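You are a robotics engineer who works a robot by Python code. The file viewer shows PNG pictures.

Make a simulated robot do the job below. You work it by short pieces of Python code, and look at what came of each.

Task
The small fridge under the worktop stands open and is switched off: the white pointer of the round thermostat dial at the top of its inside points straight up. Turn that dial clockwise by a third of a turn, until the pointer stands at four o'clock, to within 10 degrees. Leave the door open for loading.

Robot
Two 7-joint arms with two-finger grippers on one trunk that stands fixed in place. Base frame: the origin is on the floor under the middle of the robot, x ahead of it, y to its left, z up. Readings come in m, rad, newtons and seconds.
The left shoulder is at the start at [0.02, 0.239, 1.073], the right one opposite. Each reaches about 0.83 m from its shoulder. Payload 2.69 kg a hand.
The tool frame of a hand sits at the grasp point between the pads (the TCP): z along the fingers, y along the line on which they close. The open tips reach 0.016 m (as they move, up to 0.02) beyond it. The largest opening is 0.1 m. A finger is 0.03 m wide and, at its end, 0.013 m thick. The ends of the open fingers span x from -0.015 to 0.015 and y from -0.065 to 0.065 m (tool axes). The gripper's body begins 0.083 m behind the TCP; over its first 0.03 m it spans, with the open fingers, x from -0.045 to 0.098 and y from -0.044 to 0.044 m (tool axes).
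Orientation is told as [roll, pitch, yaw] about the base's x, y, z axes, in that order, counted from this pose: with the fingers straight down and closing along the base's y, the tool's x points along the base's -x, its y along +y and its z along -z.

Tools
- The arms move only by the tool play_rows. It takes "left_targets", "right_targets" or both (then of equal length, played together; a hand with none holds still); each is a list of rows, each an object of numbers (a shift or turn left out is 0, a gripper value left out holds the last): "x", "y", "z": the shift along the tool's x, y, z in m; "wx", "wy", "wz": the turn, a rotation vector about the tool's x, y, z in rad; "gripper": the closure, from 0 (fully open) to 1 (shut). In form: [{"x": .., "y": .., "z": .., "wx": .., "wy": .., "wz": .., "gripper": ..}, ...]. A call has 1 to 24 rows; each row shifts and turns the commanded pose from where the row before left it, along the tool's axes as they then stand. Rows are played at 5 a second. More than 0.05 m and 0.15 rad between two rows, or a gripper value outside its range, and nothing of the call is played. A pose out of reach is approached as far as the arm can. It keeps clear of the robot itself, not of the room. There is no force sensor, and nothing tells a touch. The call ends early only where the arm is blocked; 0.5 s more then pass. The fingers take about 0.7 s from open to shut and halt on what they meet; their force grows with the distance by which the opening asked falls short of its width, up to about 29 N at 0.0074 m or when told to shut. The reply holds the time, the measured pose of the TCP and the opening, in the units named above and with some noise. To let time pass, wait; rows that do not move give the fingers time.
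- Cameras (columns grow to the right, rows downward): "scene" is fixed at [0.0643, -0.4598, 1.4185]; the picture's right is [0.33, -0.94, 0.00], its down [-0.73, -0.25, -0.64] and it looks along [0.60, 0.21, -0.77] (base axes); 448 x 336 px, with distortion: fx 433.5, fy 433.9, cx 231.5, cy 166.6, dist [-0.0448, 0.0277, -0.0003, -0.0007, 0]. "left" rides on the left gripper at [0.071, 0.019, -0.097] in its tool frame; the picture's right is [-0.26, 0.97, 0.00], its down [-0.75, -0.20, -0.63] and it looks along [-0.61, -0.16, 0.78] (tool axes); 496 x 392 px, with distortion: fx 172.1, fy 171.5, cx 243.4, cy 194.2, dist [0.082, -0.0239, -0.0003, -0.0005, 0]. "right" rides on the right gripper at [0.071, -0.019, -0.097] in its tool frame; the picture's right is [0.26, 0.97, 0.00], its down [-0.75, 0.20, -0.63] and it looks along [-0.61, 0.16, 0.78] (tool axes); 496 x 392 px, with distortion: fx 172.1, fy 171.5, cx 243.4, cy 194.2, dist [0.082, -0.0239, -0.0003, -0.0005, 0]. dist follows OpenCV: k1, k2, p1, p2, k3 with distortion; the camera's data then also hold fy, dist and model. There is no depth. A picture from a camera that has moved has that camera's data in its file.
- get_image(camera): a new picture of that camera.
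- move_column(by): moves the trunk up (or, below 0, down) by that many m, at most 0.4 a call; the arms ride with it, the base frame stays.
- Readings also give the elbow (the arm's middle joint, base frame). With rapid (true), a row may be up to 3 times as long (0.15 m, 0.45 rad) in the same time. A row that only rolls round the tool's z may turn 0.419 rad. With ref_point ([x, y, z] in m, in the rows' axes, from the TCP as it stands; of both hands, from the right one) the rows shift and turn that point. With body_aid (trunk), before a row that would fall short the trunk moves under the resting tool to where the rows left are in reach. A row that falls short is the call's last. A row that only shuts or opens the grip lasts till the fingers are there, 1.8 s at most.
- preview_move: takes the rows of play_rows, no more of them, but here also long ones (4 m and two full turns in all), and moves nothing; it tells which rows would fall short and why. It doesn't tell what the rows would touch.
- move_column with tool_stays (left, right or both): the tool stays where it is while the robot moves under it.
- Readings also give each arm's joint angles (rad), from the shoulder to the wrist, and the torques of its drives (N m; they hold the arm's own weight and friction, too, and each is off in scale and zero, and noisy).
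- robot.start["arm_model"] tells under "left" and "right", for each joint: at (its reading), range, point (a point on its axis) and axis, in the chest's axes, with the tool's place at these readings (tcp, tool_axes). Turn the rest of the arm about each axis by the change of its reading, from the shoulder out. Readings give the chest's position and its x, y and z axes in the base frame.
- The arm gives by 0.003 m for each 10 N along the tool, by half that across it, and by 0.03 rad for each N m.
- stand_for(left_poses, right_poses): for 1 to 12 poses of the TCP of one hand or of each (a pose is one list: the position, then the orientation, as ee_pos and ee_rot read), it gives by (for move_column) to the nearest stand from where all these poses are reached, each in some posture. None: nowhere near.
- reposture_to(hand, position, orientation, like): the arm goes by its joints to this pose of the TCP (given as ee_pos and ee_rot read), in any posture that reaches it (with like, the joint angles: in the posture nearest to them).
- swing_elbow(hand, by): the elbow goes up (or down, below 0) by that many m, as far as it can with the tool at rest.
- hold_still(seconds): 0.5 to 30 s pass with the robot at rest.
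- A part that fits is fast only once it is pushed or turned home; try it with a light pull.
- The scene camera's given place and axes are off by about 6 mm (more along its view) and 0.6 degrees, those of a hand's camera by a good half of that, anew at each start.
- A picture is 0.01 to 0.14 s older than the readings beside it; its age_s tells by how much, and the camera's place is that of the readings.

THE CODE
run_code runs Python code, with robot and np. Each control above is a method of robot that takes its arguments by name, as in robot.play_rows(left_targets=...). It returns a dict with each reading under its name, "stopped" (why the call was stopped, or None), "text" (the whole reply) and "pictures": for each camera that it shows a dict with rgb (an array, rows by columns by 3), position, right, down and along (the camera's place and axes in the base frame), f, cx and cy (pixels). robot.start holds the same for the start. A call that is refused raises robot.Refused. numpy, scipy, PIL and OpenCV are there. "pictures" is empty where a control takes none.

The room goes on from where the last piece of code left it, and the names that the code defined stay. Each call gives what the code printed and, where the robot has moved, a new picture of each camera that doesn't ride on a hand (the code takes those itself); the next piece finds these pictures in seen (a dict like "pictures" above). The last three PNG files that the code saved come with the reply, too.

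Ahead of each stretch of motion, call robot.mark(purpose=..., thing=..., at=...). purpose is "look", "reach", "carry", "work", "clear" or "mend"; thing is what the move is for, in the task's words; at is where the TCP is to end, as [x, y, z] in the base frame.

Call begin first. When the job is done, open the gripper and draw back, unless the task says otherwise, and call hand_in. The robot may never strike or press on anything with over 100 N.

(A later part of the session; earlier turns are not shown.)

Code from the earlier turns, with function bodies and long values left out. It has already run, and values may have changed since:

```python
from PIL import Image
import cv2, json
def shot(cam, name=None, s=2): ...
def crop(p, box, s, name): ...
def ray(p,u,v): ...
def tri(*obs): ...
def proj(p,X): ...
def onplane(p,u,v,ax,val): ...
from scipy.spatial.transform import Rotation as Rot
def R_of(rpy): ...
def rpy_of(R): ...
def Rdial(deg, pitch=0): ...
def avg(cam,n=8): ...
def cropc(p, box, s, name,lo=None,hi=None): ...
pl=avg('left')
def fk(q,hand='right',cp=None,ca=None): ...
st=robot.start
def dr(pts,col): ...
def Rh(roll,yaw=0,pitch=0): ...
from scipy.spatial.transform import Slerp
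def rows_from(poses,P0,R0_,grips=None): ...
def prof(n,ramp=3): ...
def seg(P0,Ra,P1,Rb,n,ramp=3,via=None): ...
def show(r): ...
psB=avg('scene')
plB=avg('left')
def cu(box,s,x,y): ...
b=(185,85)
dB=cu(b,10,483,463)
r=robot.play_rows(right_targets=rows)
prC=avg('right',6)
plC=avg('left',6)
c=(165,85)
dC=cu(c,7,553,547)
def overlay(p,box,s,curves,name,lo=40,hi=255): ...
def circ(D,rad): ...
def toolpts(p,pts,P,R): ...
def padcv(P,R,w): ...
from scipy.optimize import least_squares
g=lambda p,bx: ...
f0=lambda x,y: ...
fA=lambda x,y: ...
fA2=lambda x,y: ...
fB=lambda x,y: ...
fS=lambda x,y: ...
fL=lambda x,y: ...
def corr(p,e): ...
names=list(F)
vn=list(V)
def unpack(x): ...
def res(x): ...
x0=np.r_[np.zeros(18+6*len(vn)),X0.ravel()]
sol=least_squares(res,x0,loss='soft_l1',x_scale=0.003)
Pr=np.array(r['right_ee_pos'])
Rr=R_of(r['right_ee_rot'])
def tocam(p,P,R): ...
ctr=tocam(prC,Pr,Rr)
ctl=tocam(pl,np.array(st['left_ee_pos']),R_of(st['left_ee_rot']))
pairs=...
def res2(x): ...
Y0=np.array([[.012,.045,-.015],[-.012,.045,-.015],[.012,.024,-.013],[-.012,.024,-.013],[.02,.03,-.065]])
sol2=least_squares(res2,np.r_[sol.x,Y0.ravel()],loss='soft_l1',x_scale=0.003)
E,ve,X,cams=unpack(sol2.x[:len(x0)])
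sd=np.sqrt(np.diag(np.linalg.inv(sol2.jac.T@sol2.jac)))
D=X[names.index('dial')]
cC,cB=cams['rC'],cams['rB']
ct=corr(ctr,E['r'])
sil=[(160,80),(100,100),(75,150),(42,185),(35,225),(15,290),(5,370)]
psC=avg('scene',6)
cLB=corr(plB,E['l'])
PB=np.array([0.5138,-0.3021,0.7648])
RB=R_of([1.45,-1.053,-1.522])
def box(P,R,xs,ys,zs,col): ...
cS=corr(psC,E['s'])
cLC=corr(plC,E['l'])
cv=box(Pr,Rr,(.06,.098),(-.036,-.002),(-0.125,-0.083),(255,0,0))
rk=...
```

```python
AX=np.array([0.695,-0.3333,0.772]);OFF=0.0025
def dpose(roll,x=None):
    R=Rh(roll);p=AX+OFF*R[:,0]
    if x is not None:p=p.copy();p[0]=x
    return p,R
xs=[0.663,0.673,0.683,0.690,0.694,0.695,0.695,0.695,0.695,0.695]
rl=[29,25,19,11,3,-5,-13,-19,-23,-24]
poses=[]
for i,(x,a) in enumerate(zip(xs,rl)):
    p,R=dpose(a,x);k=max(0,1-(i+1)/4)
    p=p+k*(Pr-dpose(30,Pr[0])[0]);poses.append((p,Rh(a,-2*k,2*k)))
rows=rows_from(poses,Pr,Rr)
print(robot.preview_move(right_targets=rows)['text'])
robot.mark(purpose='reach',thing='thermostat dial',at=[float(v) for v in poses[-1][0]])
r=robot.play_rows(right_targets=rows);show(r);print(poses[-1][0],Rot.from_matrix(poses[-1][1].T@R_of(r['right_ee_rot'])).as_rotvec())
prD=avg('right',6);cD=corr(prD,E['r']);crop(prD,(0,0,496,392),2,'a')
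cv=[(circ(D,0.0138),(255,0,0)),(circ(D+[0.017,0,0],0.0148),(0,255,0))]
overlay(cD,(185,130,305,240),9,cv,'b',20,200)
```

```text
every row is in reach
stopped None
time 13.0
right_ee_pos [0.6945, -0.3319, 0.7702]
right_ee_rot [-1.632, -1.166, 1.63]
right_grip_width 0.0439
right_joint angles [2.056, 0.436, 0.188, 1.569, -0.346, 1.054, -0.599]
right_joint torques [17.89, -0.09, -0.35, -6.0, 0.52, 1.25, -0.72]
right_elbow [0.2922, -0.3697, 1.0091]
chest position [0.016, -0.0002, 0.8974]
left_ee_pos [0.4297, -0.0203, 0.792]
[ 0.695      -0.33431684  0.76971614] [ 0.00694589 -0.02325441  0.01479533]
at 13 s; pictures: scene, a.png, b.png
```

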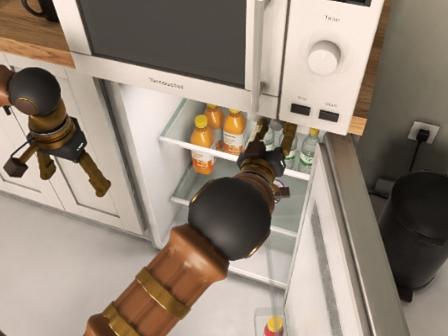

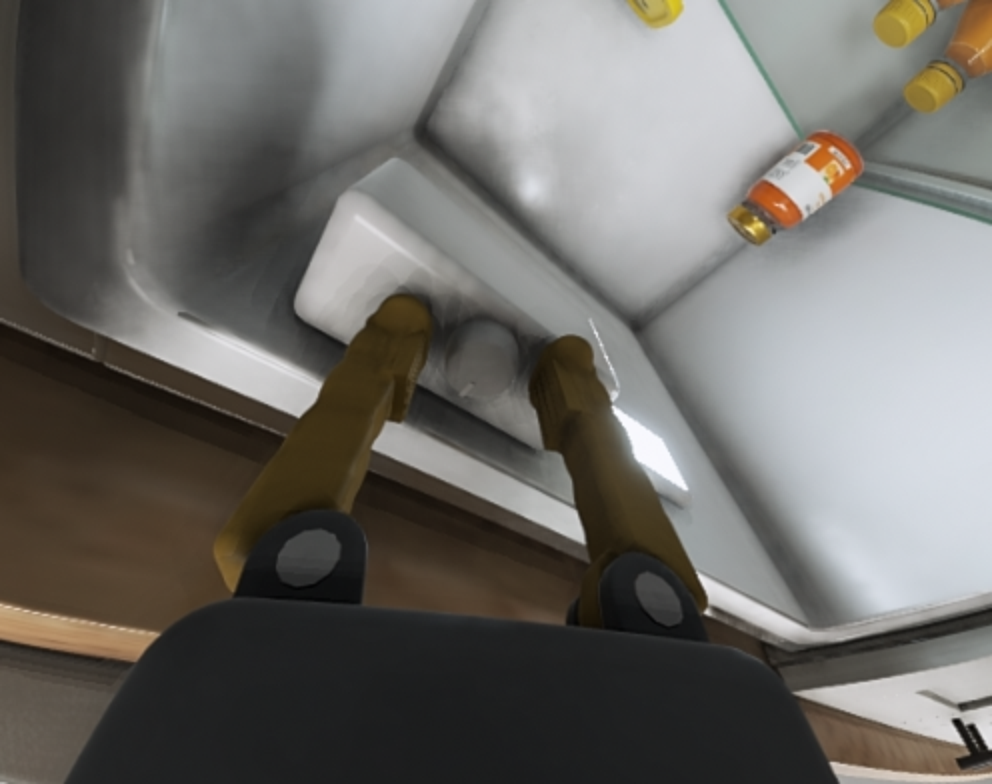

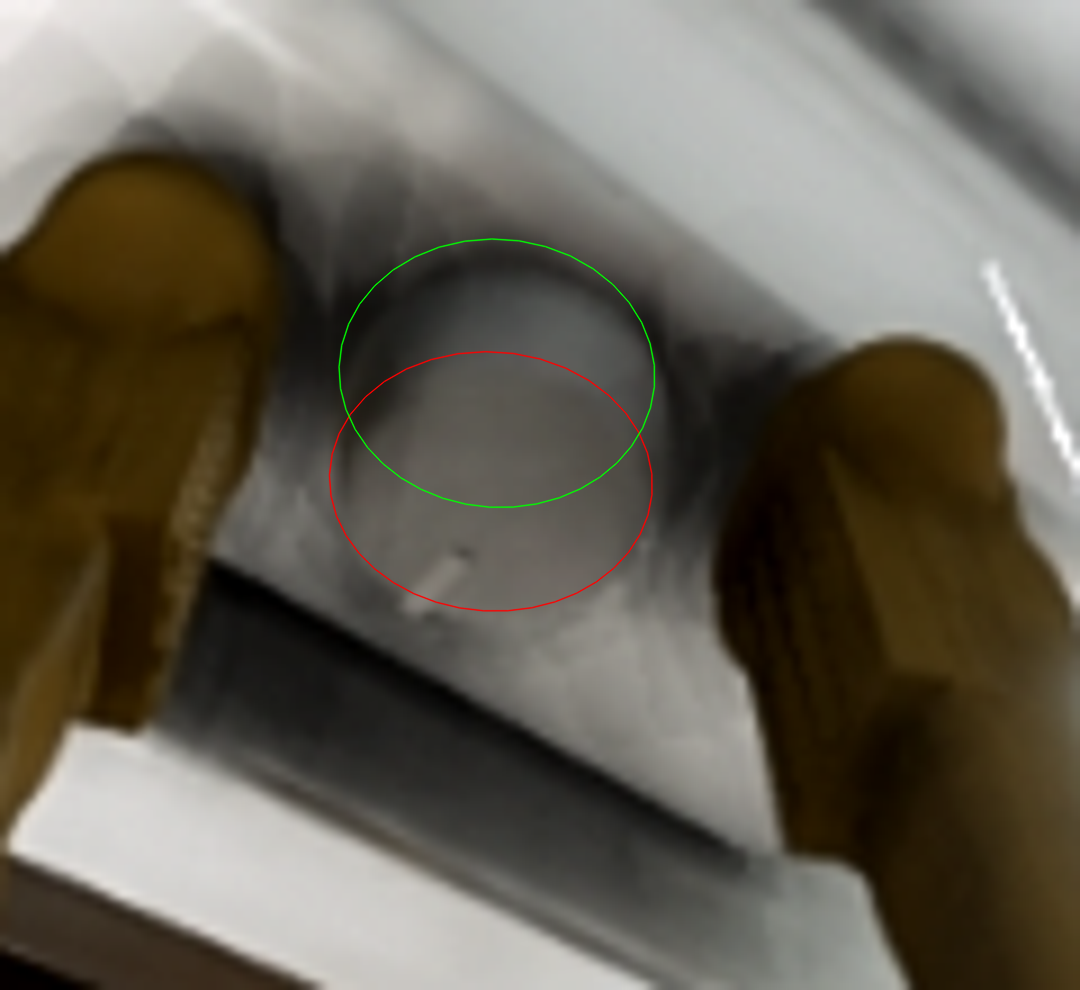

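```python
psD=avg('scene',6);plD=avg('left',6)
for bx in[(330,200,400,300),(135,70,200,92)]:
    w=np.eye(2,3,dtype=np.float32);print('shift px',cv2.findTransformECC(g(psC,bx),g(psD,bx),w,cv2.MOTION_TRANSLATION)[1][:,2]) if callable(g) else None
crop(psD,(220,105,340,235),8,'a');crop(plD,(0,190,140,340),7,'b')
dD=cu((185,130),9,497,497)
print(tri((cD,*dD),(cC,*dC),(cB,*dB),(cams['r0'],260.7,238),(cams['s'],275.8,125.5)),tri((cD,*dD),(cC,*dC)),tri((cD,*dD),(cC,*dC),(cB,*dB)))
print('ptr',tri((cD,*cu((185,130),9,436,586)),(cC,*cu(c,7,569,612))))
for x in(0.685,0.69,0.695):print(x,'ceil',onplane(cD,*cu((185,130),9,400,885),0,x),onplane(cC,*cu(c,7,690,768),0,x))
for x in(0.712,0.716,0.72):print(x,'housing top',onplane(cD,*cu((185,130),9,480,705),0,x),onplane(cC,*cu(c,7,720,660),0,x))
q=robot.get_image(camera='right');print(q['text'])
```

```text
shift px [0.10349664 0.3338177 ]
shift px [0.15076536 0.02734347]
(array([ 0.6995, -0.3331,  0.7722]), [0.0008, 0.0003, 0.0007, 0.0012, 0.0007]) (array([ 0.6976, -0.3331,  0.7714]), [0.0, 0.0]) (array([ 0.6975, -0.3331,  0.7712]), [0.0001, 0.0001, 0.0002])
ptr (array([ 0.694 , -0.3329,  0.7799]), [0.0001, 0.0001])
0.685 ceil [ 0.685  -0.3179  0.8053] [ 0.685  -0.3209  0.803 ]
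0.69 ceil [ 0.69   -0.3146  0.8106] [ 0.69   -0.3214  0.8068]
0.695 ceil [ 0.695  -0.3113  0.8159] [ 0.695  -0.322   0.8106]
0.712 housing top [ 0.712  -0.3111  0.8037] [ 0.712  -0.3151  0.8035]
0.716 housing top [ 0.716  -0.3088  0.8069] [ 0.716  -0.3153  0.8061]
0.72 housing top [ 0.72   -0.3066  0.8102] [ 0.72   -0.3155  0.8086]
taken
at 13 s; pictures: a.png, b.png
```

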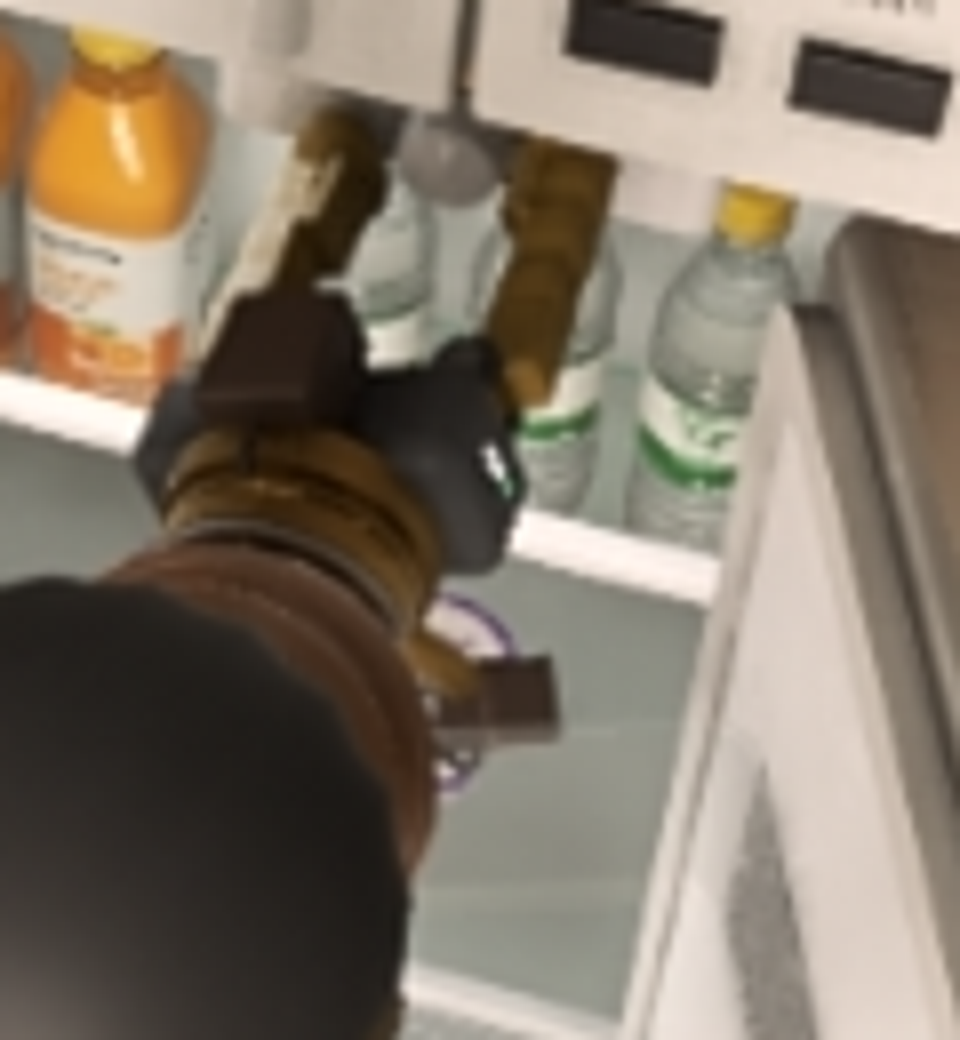

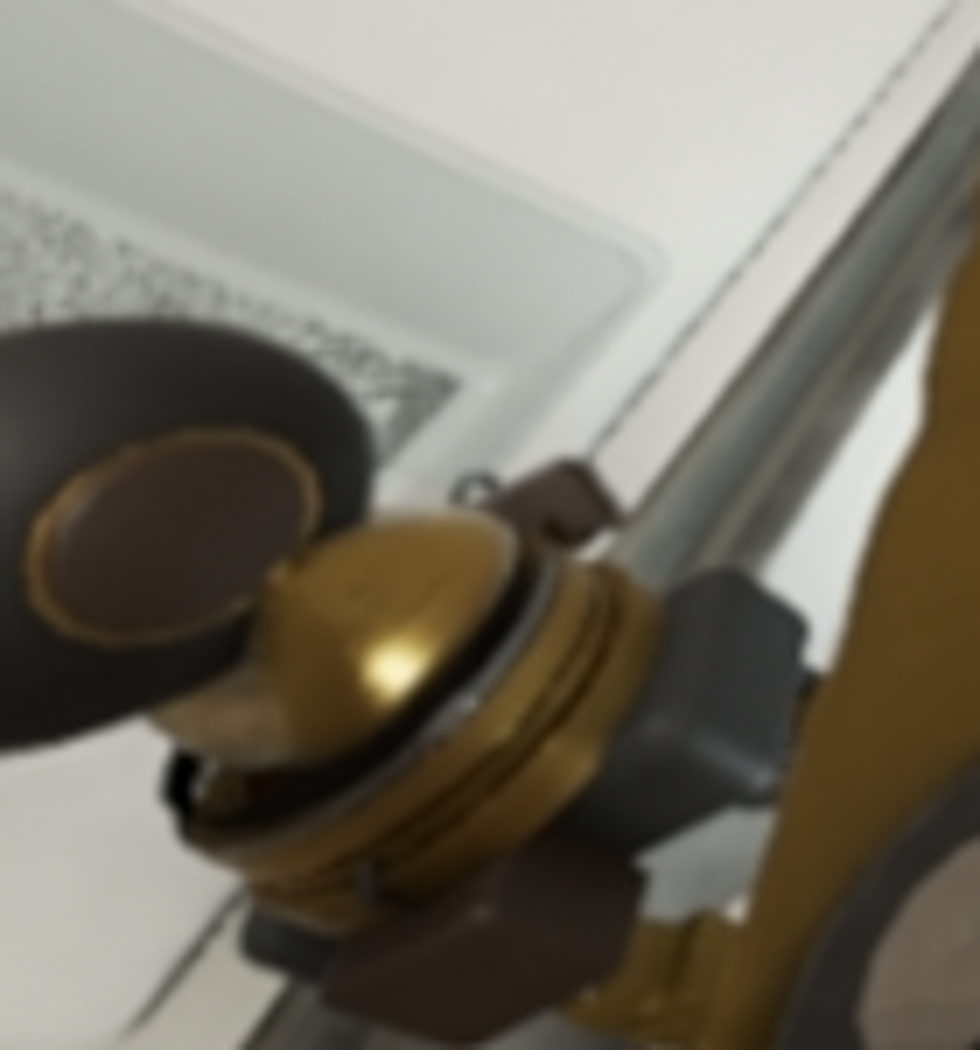

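```python
cmd=poses[-1]
AX=np.array([0.6945,-0.3331,0.7715]);OFF=0.003
D=np.array([0.698,-0.3331,0.7715])
def dpose(roll,x=None,off=None,side=0):
    R=Rh(roll);p=AX+(OFF if off is None else off)*R[:,0]+side*R[:,1]
    if x is not None:p=p.copy();p[0]=x
    return p,R@Rot.from_rotvec([0,-0.035,0]).as_matrix()
def go(poses,grips=None):
    global cmd,r
    rows=rows_from(poses,cmd[0],cmd[1],grips)
    rows=[{k:v for k,v in w.items() if k=='gripper' or abs(v)>1e-7} or {'x':0.0} for w in rows]
    r=robot.play_rows(right_targets=rows);show(r)
    if r['stopped'] is None: cmd=poses[-1]
    else: cmd=(np.array(r['right_ee_pos']),R_of(r['right_ee_rot']))
    print('dev',(np.array(r['right_ee_pos'])-poses[-1][0]).round(4),Rot.from_matrix(poses[-1][1].T@R_of(r['right_ee_rot'])).as_rotvec().round(3))
robot.mark(purpose='reach',thing='thermostat dial',at=[float(v) for v in dpose(-18)[0]])
go([dpose(-20.5),dpose(-18),dpose(-18)],[None,0.56,1.0])
def look(name='b'):
    p=avg('right',6);cc=corr(p,E['r'])
    cv=[(circ(D,0.0138),(255,0,0))]
    for a in range(0,360,30):
        u=np.array([0,-np.sin(np.radians(a)),np.cos(np.radians(a))]);cv.append((np.array([D+u*0.0138,D+u*(0.019 if a in(0,120) else 0.016)]),(0,255,0) if a==120 else (255,0,0)))
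    overlay(cc,(205,150,285,225),12,cv,name,30,150);crop(p,(0,0,496,392),2,'a');return cc
cE=look()
```

```text
stopped None
time 14.5
right_ee_pos [0.6947, -0.3335, 0.7692]
right_ee_rot [-1.691, -1.254, 1.702]
right_grip_width 0.0287
right_joint angles [2.039, 0.469, 0.218, 1.559, -0.391, 1.054, -0.522]
right_joint torques [17.69, -0.26, 1.43, -4.81, 0.3, 1.34, -0.03]
right_elbow [0.2929, -0.3773, 1.0023]
chest position [0.0158, -0.0002, 0.8974]
left_ee_pos [0.4296, -0.0202, 0.792]
dev [0.0002 0.0005 0.0006] [-0.005 -0.006 -0.   ]
at 15 s; pictures: scene, b.png, a.png
```

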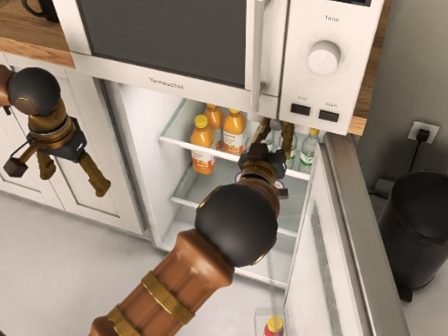

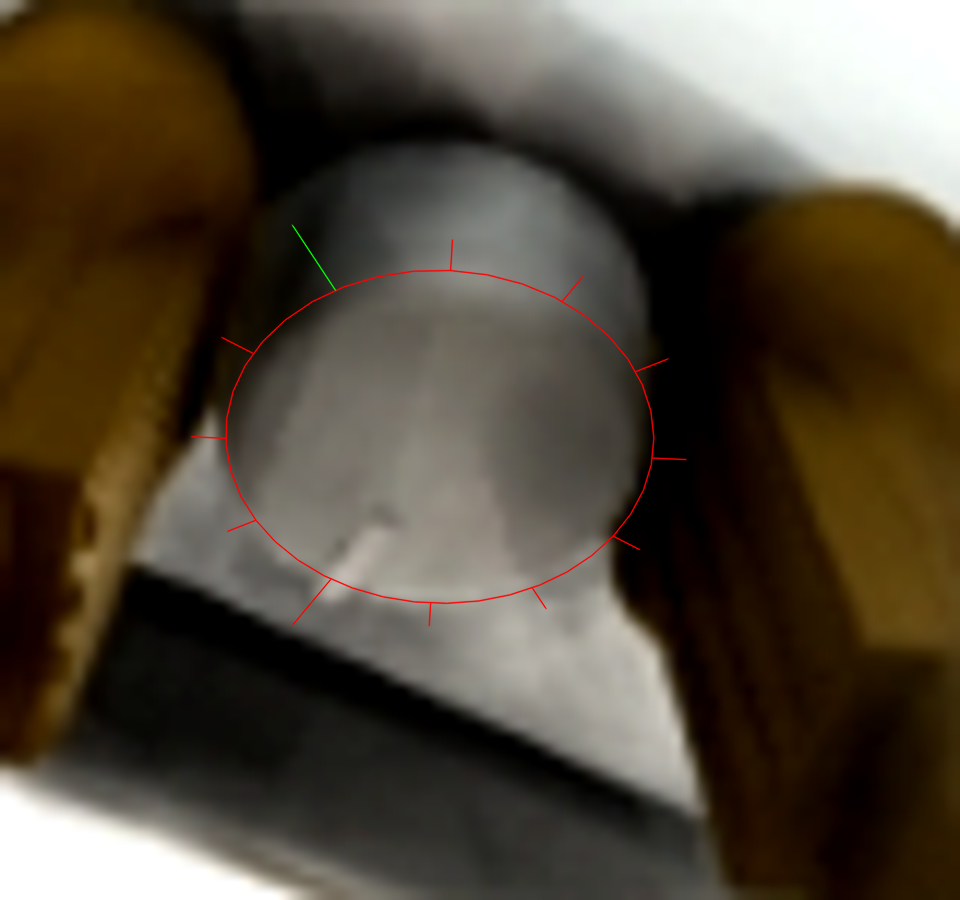

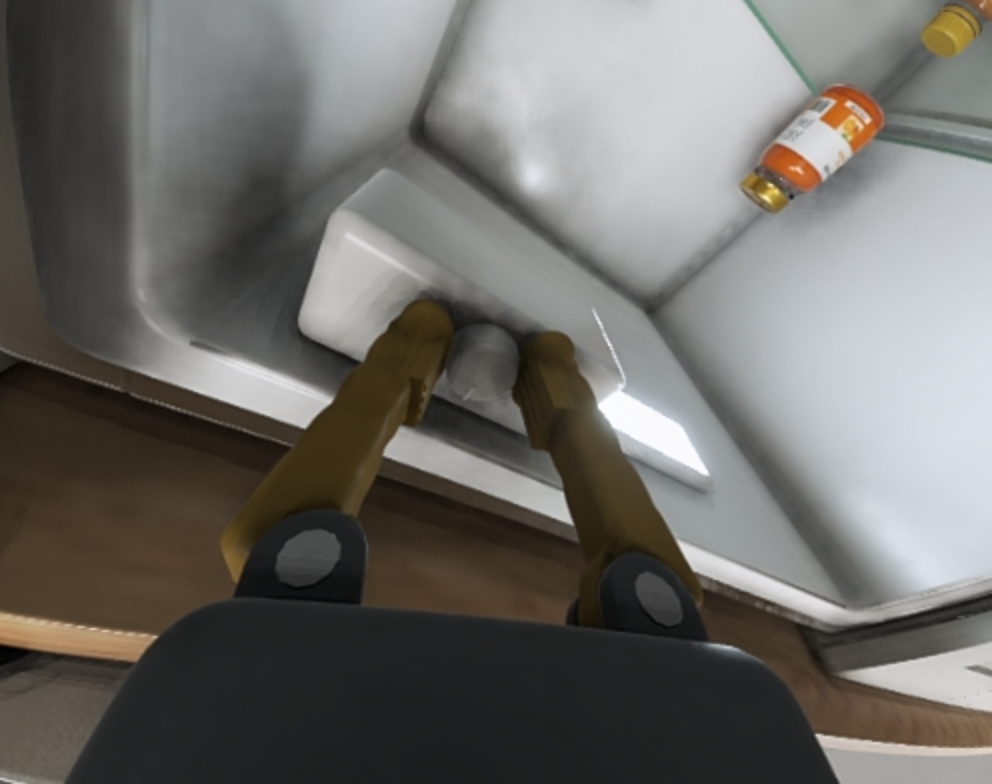

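```python
robot.mark(purpose='work',thing='thermostat dial',at=[float(v) for v in dpose(42)[0]])
go([dpose(-18+60*s) for s in prof(10,2)])
cF=look()
```

```text
stopped None
time 16.9
right_ee_pos [0.6938, -0.3303, 0.7693]
right_ee_rot [1.614, -0.842, -1.623]
right_grip_width 0.0287
right_joint angles [1.915, 0.702, 0.593, 1.573, -0.422, 0.955, 0.159]
right_joint torques [16.23, 0.05, 5.03, -4.23, -0.16, 1.33, 0.01]
right_elbow [0.2692, -0.4326, 0.9591]
chest position [0.0156, -0.0002, 0.8976]
left_ee_pos [0.4294, -0.0202, 0.7921]
dev [-0.0007  0.0008  0.    ] [-0.004  0.    -0.005]
at 17 s; pictures: scene, b.png, a.png
```

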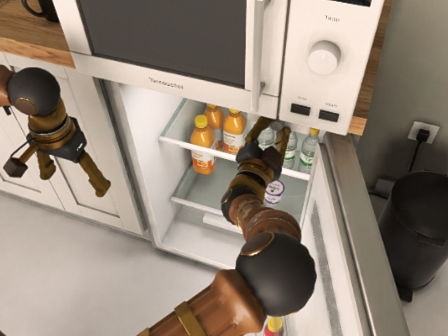

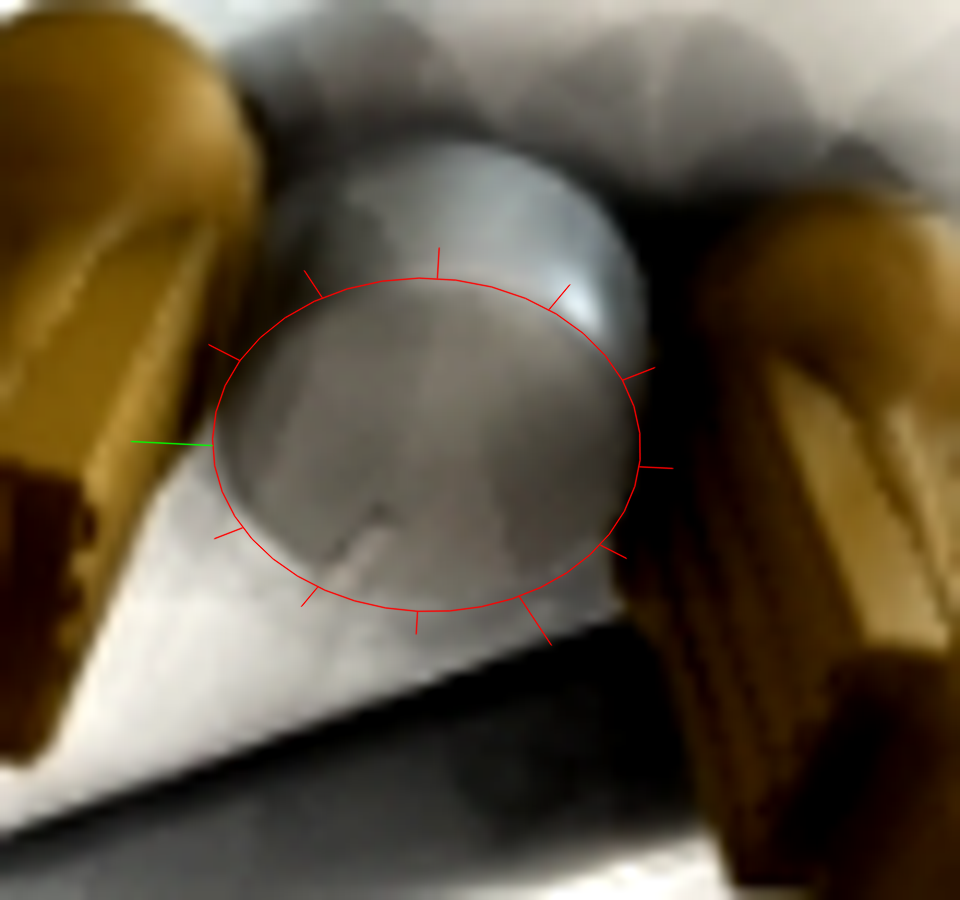

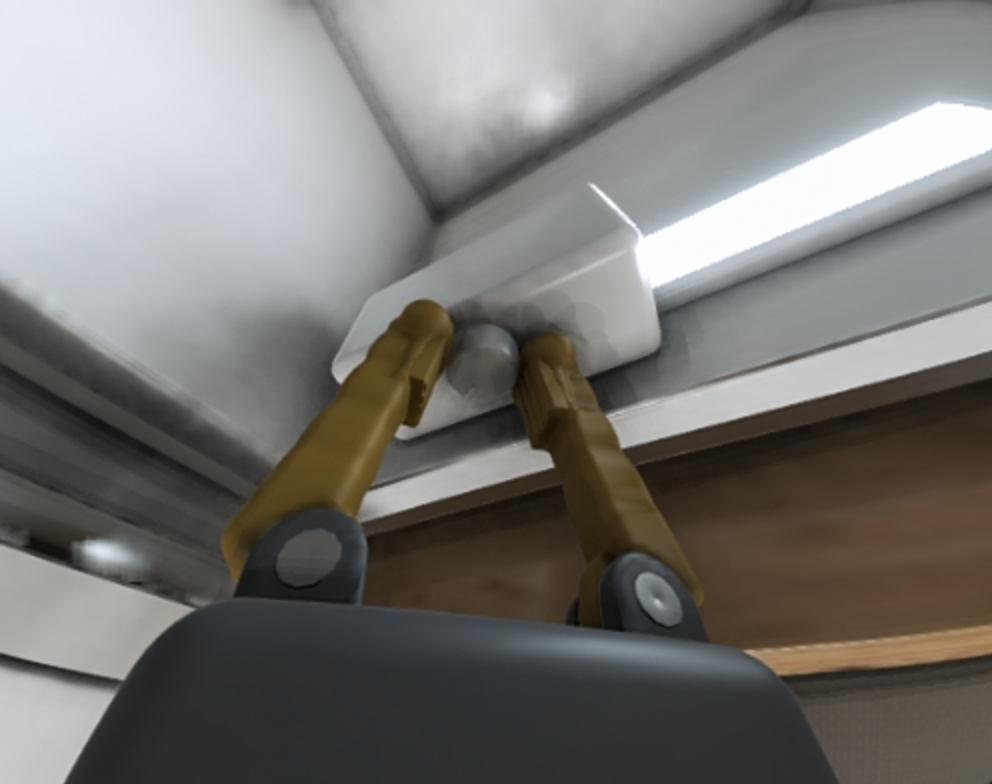

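```python
robot.mark(purpose='reach',thing='thermostat dial',at=[float(v) for v in dpose(-18)[0]])
pp=[dpose(42)]+[dpose(42-60*s) for s in prof(9,2)]+[dpose(-18)]
go(pp,[0.55]+[None]*9+[1.0])
cG=look()
```

```text
stopped None
time 20.3
right_ee_pos [0.6928, -0.3345, 0.7682]
right_ee_rot [-1.681, -1.254, 1.697]
right_grip_width 0.0282
right_joint angles [2.037, 0.482, 0.229, 1.56, -0.401, 1.047, -0.531]
right_joint torques [17.54, -1.11, 2.26, -4.55, -0.07, 1.37, -0.02]
right_elbow [0.2888, -0.3845, 1.0005]
chest position [0.0159, -0.0003, 0.8979]
left_ee_pos [0.4296, -0.0203, 0.792]
dev [-0.0017 -0.0005 -0.0004] [-0.01  -0.004 -0.   ]
at 20 s; pictures: scene, b.png, a.png
```

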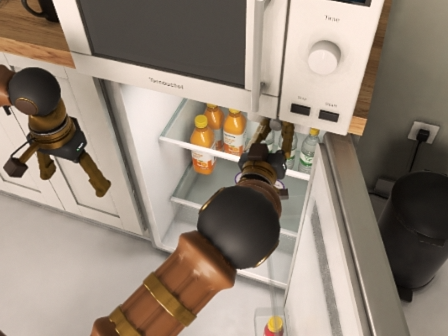

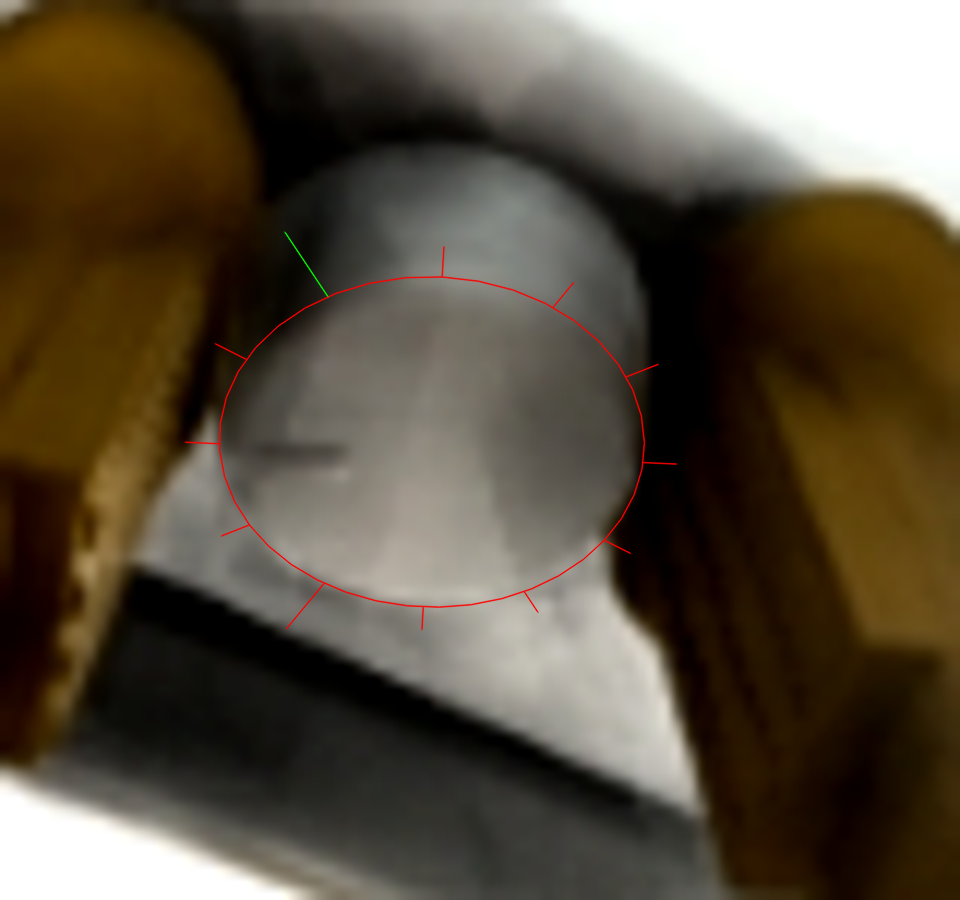

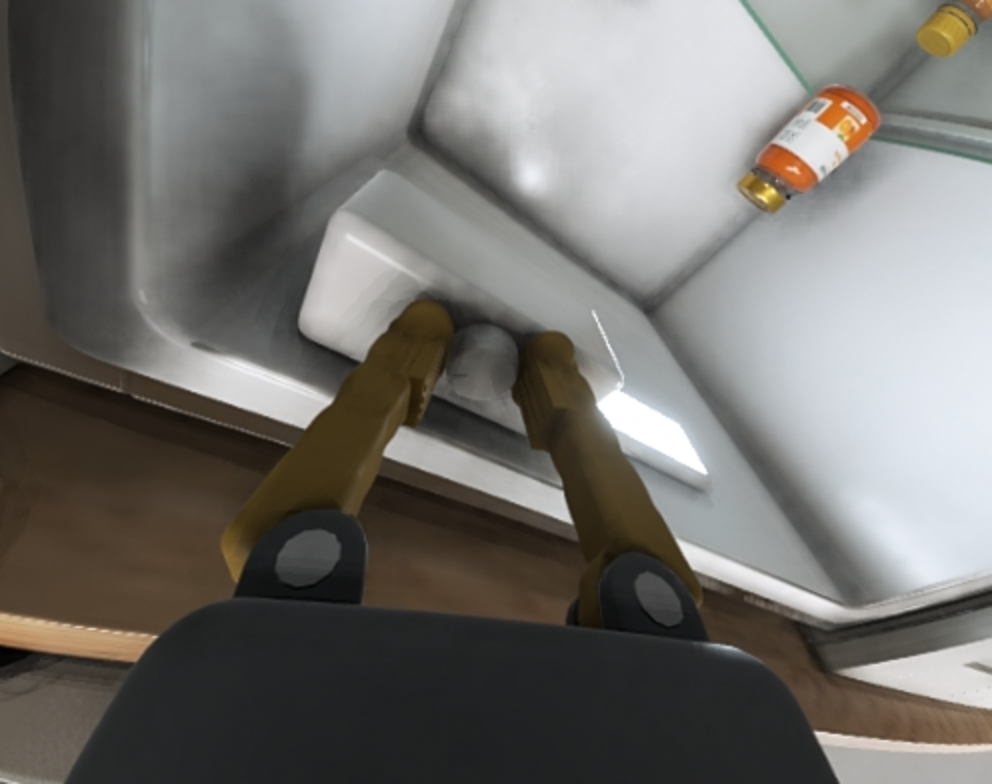

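```python
robot.mark(purpose='work',thing='thermostat dial',at=[float(v) for v in dpose(42.5)[0]])
go([dpose(-18+60.5*s) for s in prof(10,2)])
cH=look()
```

```text
stopped None
time 22.7
right_ee_pos [0.6932, -0.3295, 0.7689]
right_ee_rot [1.614, -0.829, -1.617]
right_grip_width 0.0282
right_joint angles [1.916, 0.7, 0.586, 1.574, -0.429, 0.955, 0.18]
right_joint torques [18.15, 0.47, 5.52, -5.11, 0.16, 1.94, -0.11]
right_elbow [0.2687, -0.4346, 0.961]
chest position [0.0158, -0.0002, 0.8978]
left_ee_pos [0.4296, -0.0202, 0.792]
dev [-0.0013  0.0016 -0.0004] [-0.009  0.004 -0.   ]
at 23 s; pictures: scene, b.png, a.png
```

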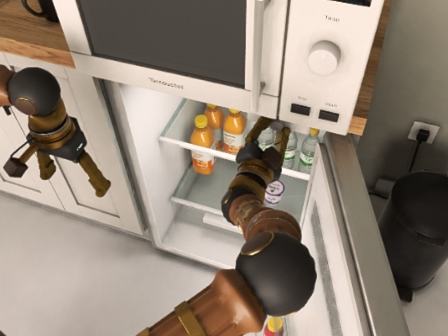

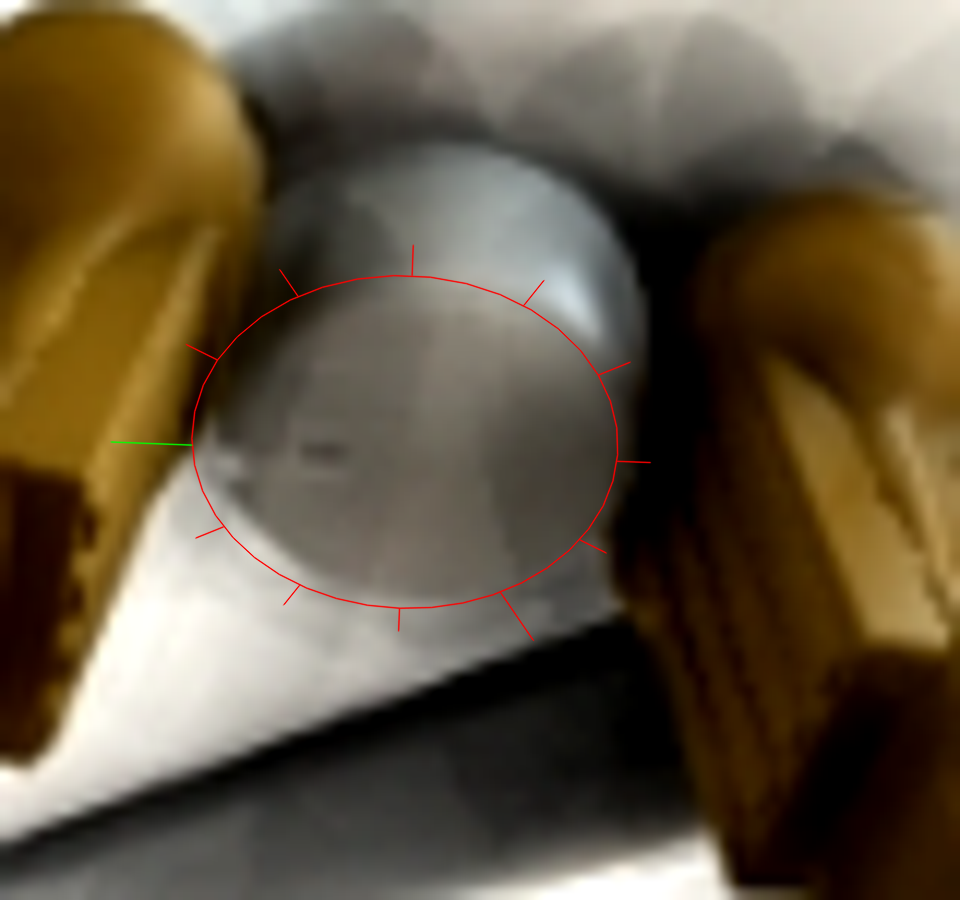

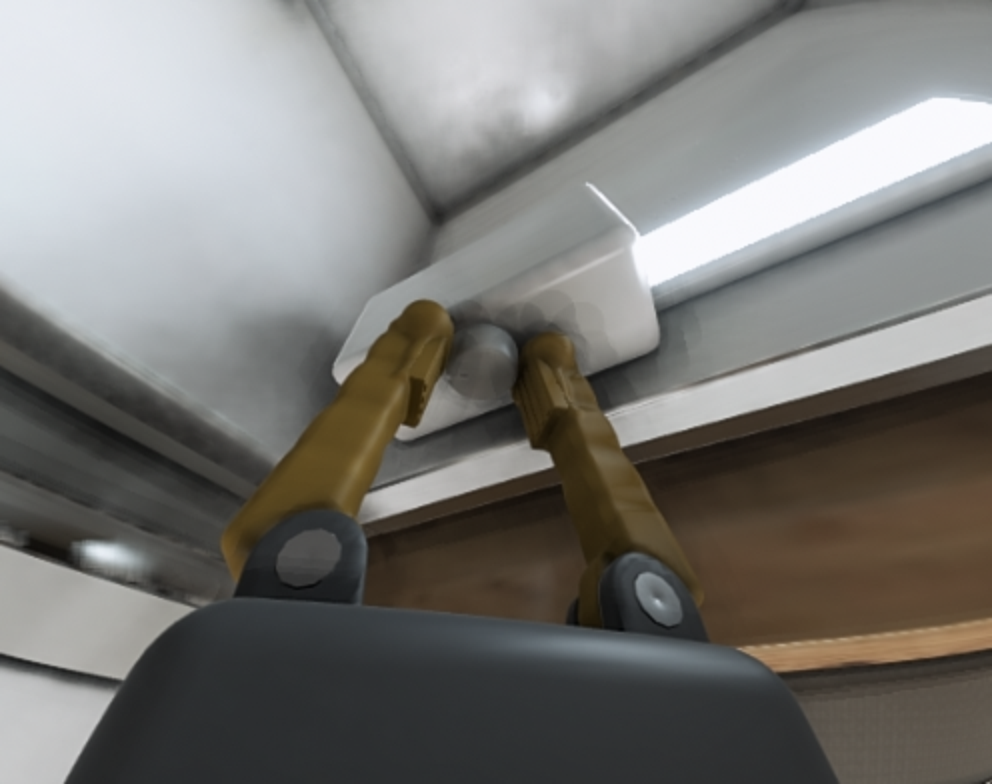

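```python
robot.mark(purpose='clear',thing='thermostat dial',at=[0.52,-0.26,0.785])
p0,R0h=dpose(42.5)
Rend=Rh(32,-3,2);sl=Slerp([0,1],Rot.from_matrix([R0h,Rend]))
pp=[(p0,R0h)]
for x,dy,dz,s in[(0.688,0,0,0.15),(0.677,0.001,0,0.5),(0.664,0.006,0.001,0.85),(0.652,0.012,0.002,1),(0.645,0.016,0.003,1)]:
    pp.append((np.array([x,p0[1]+dy,p0[2]+dz]),sl(s).as_matrix()))
go(pp,[0.55,None,None,None,0.5,0.45])
pI=avg('right',10);cI=corr(pI,E['r'])
def rect(cc,name,Dc,half=0.025,n=800):
    a=np.linspace(half,-half,n);Y,Z=np.meshgrid(a,a)
    pts=np.c_[np.full(n*n,Dc[0]),Dc[1]+Y.ravel(),Dc[2]+Z.ravel()]
    uv=proj(cc,pts).reshape(n,n,2).astype(np.float32)
    im=cv2.remap(cc['rgb'],uv[...,0],uv[...,1],cv2.INTER_CUBIC).astype(float)
    m=im[n//4:3*n//4,n//4:3*n//4];lo,hi=np.percentile(m,1),np.percentile(m,99.9)
    im=np.clip((im-lo)/(hi-lo)*230+10,0,255).astype(np.uint8)
    for d,col in((110,(255,0,0)),(120,(0,255,0)),(130,(255,0,0)),(0,(0,0,255))):
        u=np.array([np.sin(np.radians(d)),-np.cos(np.radians(d))])
        cv2.line(im,tuple((n/2+u*n*0.32).astype(int).tolist()),tuple((n/2+u*n*0.48).astype(int).tolist()),col,1)
    cv2.drawMarker(im,(n//2,n//2),(0,255,0));Image.fromarray(im).save(name+'.png')
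rect(cI,'b',D-[0.001,0,0]);rect(cC,'c',D-[0.001,0,0]);crop(pI,(0,0,496,392),2,'a')
```

```text
stopped None
time 24.6
right_ee_pos [0.6448, -0.3181, 0.7725]
right_ee_rot [1.512, -1.005, -1.572]
right_grip_width 0.0549
right_joint angles [2.047, 0.726, 0.494, 1.824, -0.302, 1.07, -0.087]
right_joint torques [15.66, -2.62, 5.36, -2.18, -0.62, 1.12, -0.08]
right_elbow [0.2544, -0.4436, 0.9901]
chest position [0.0156, 0.0, 0.8983]
left_ee_pos [0.4294, -0.0205, 0.7919]
dev [-0.0002 -0.003   0.0002] [-0.003 -0.002  0.006]
at 25 s; pictures: scene, b.png, c.png, a.png
```

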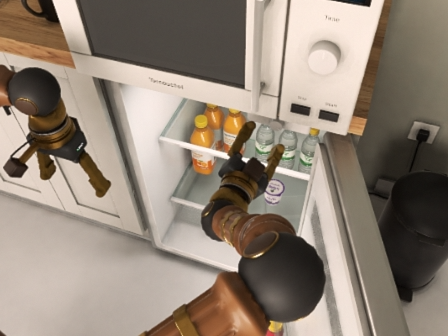

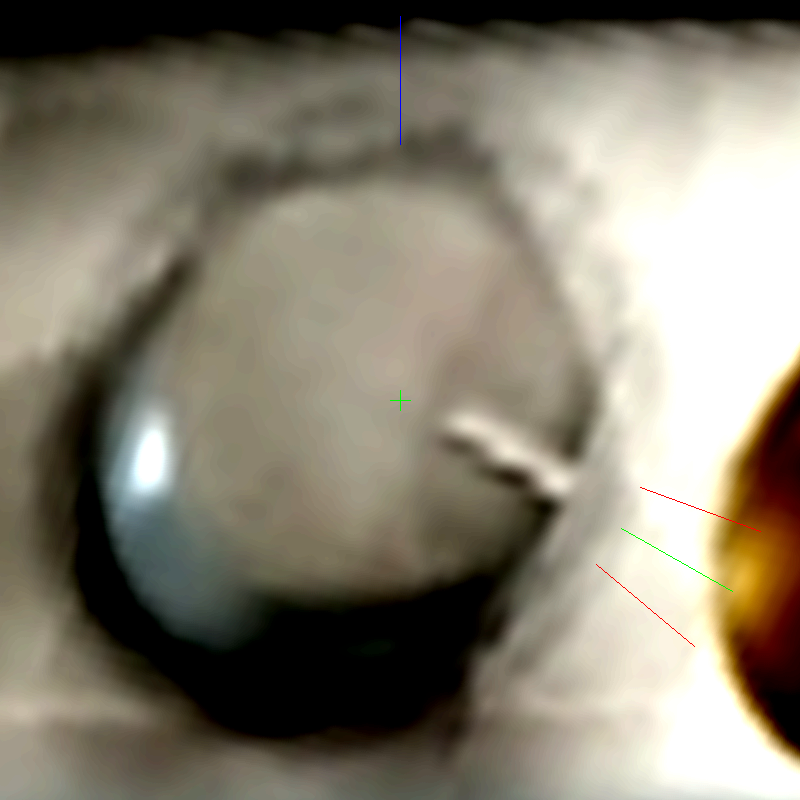

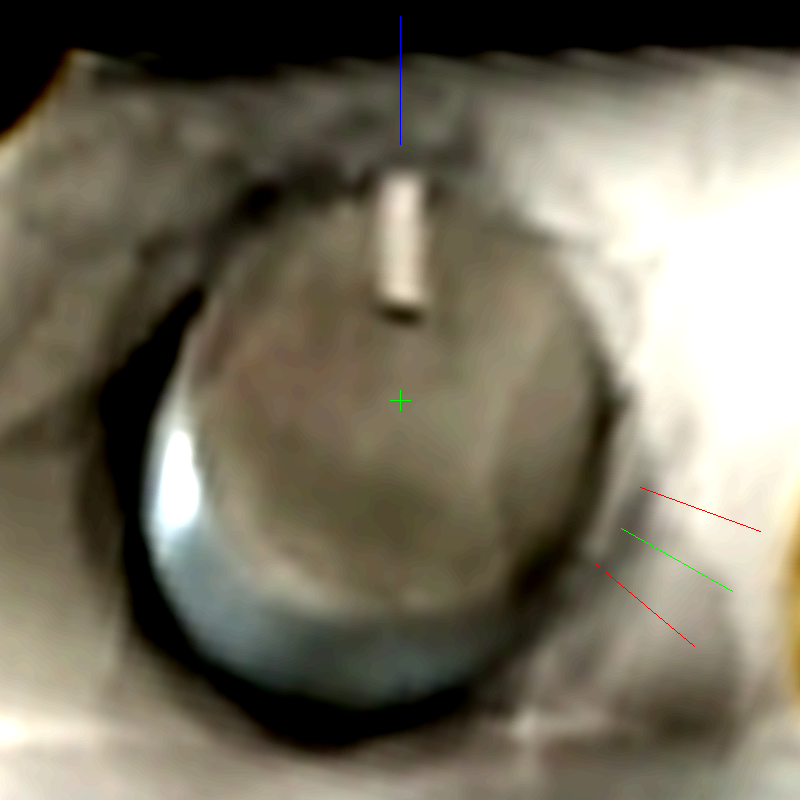

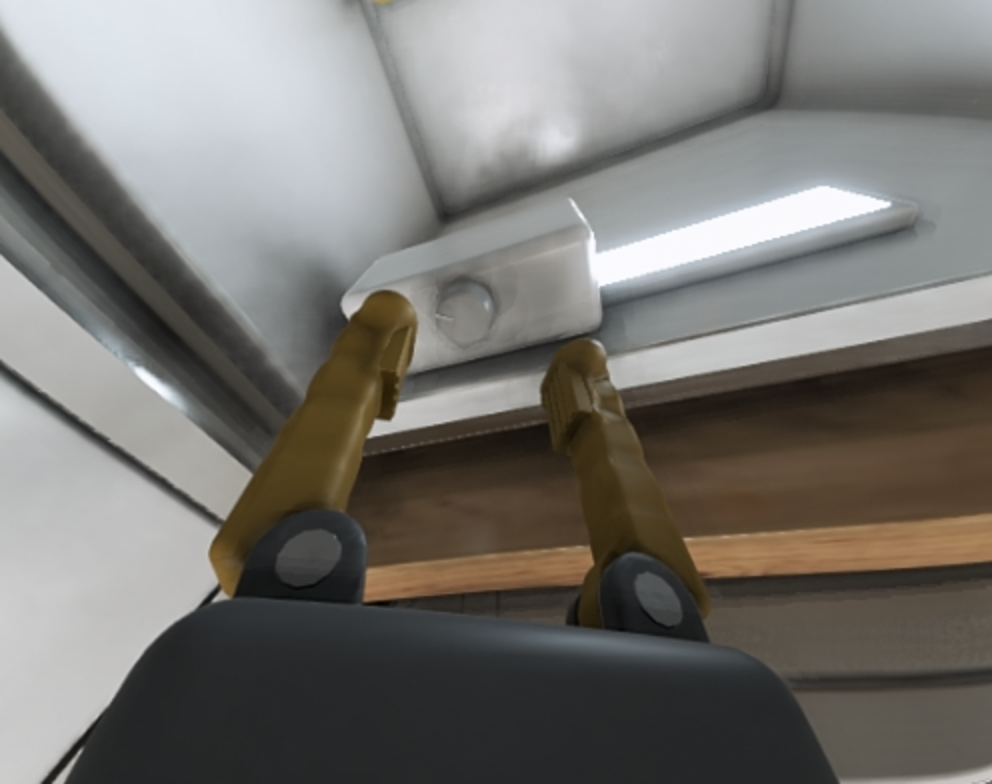

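```python
robot.mark(purpose='clear',thing='thermostat dial',at=[0.50,-0.255,0.785])
pp=seg(cmd[0],cmd[1],[0.50,-0.255,0.785],cmd[1],8,2.5,via=[0.59,-0.27,0.78])
go(pp,[0.42,0.36,0.27,0.17,0.08,0,0,0])
pJ=avg('right',10);cJ=corr(pJ,E['r']);rect(cJ,'b',D-[0.001,0,0],n=500);crop(pJ,(0,0,496,392),2,'a')
psJ=avg('scene',6);plJ=avg('left',6)
for bx in[(345,220,395,320),(135,70,200,92),(285,95,320,120),(185,105,250,175)]:
    w=np.eye(2,3,dtype=np.float32);print('shift px',cv2.findTransformECC(g(psB,bx),g(psJ,bx),w,cv2.MOTION_TRANSLATION)[1][:,2])
Image.fromarray(np.hstack([plB['rgb'],plJ['rgb']])).resize((1488,588)).save('c.png')
```

```text
stopped None
time 26.6
right_ee_pos [0.4968, -0.2571, 0.7847]
right_ee_rot [1.503, -1.01, -1.561]
right_grip_width 0.1001
right_joint angles [2.152, 0.766, 0.436, 2.409, -0.251, 1.543, -0.244]
right_joint torques [11.59, -3.6, 4.75, 0.13, -0.72, 0.99, -0.09]
right_elbow [0.2348, -0.4516, 1.0126]
chest position [0.0156, 0.0, 0.8983]
left_ee_pos [0.4295, -0.0205, 0.792]
dev [-0.0032 -0.0021 -0.0003] [-0.003  0.003  0.001]
shift px [-0.49080604 -1.8088849 ]
shift px [-0.0195953  -0.02367645]
shift px [ 0.01565528 -0.07232441]
shift px [0.13316932 0.02068902]
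at 27 s; pictures: scene, b.png, a.png, c.png
```

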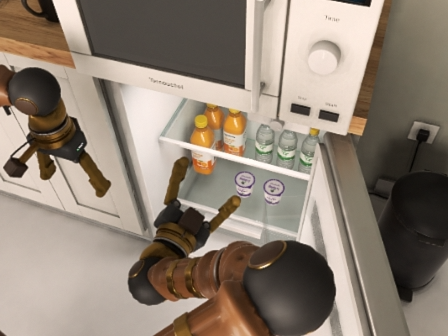

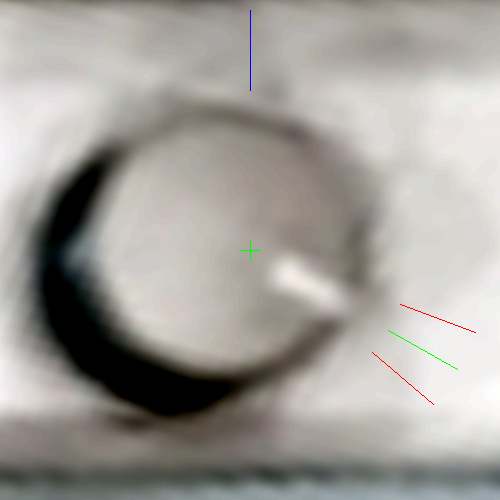

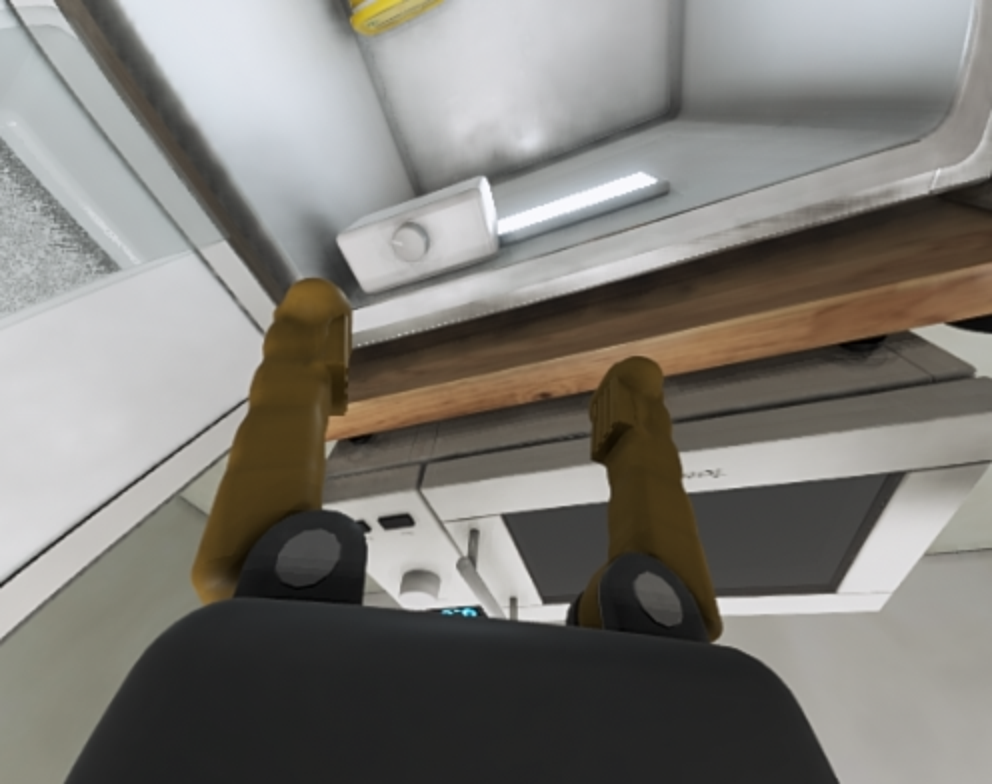

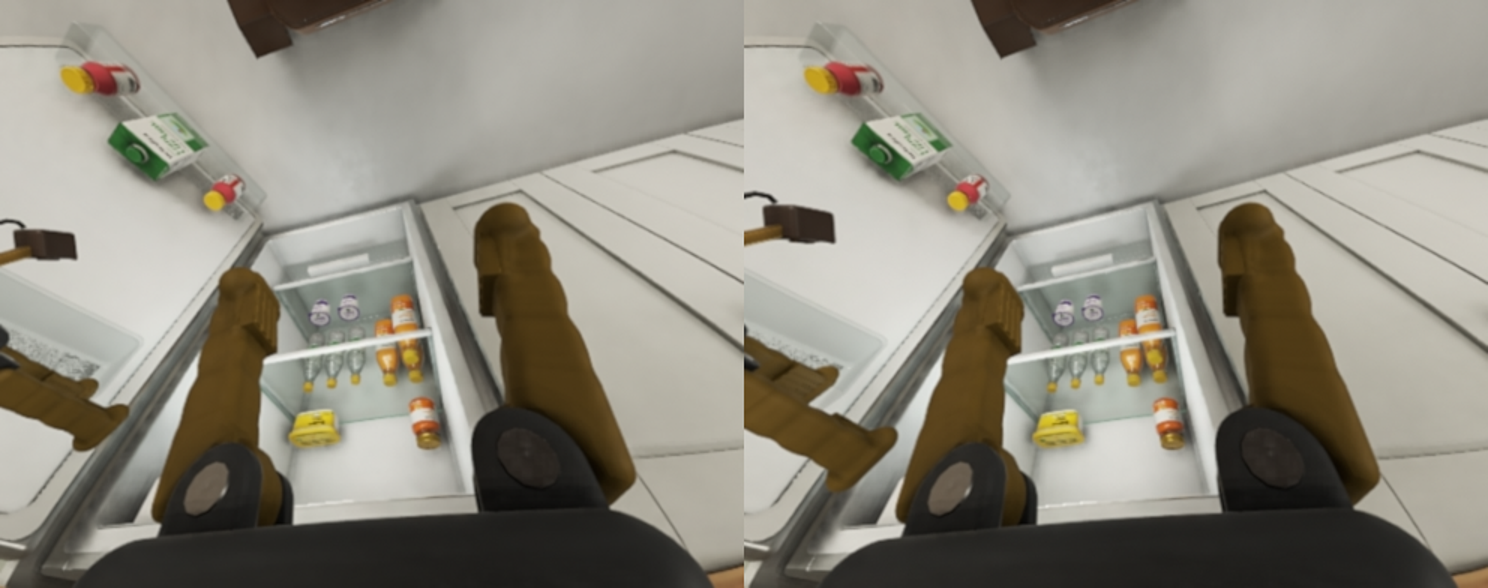

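```python
def cr(p,bx,s):return np.array(Image.fromarray(p['rgb']).crop(bx).resize(((bx[2]-bx[0])*s,(bx[3]-bx[1])*s),Image.BICUBIC))
Image.fromarray(np.hstack([cr(prD,(355,55,445,135),5),cr(cE,(362,33,452,113),5),cr(cG,(360,33,450,113),5)])).save('a.png')
Image.fromarray(np.hstack([cr(p,(260,255,305,305),8) for p in(plB,plC,plD,plJ)])).save('b.png')
```

```text
at 27 s; pictures: a.png, b.png
```

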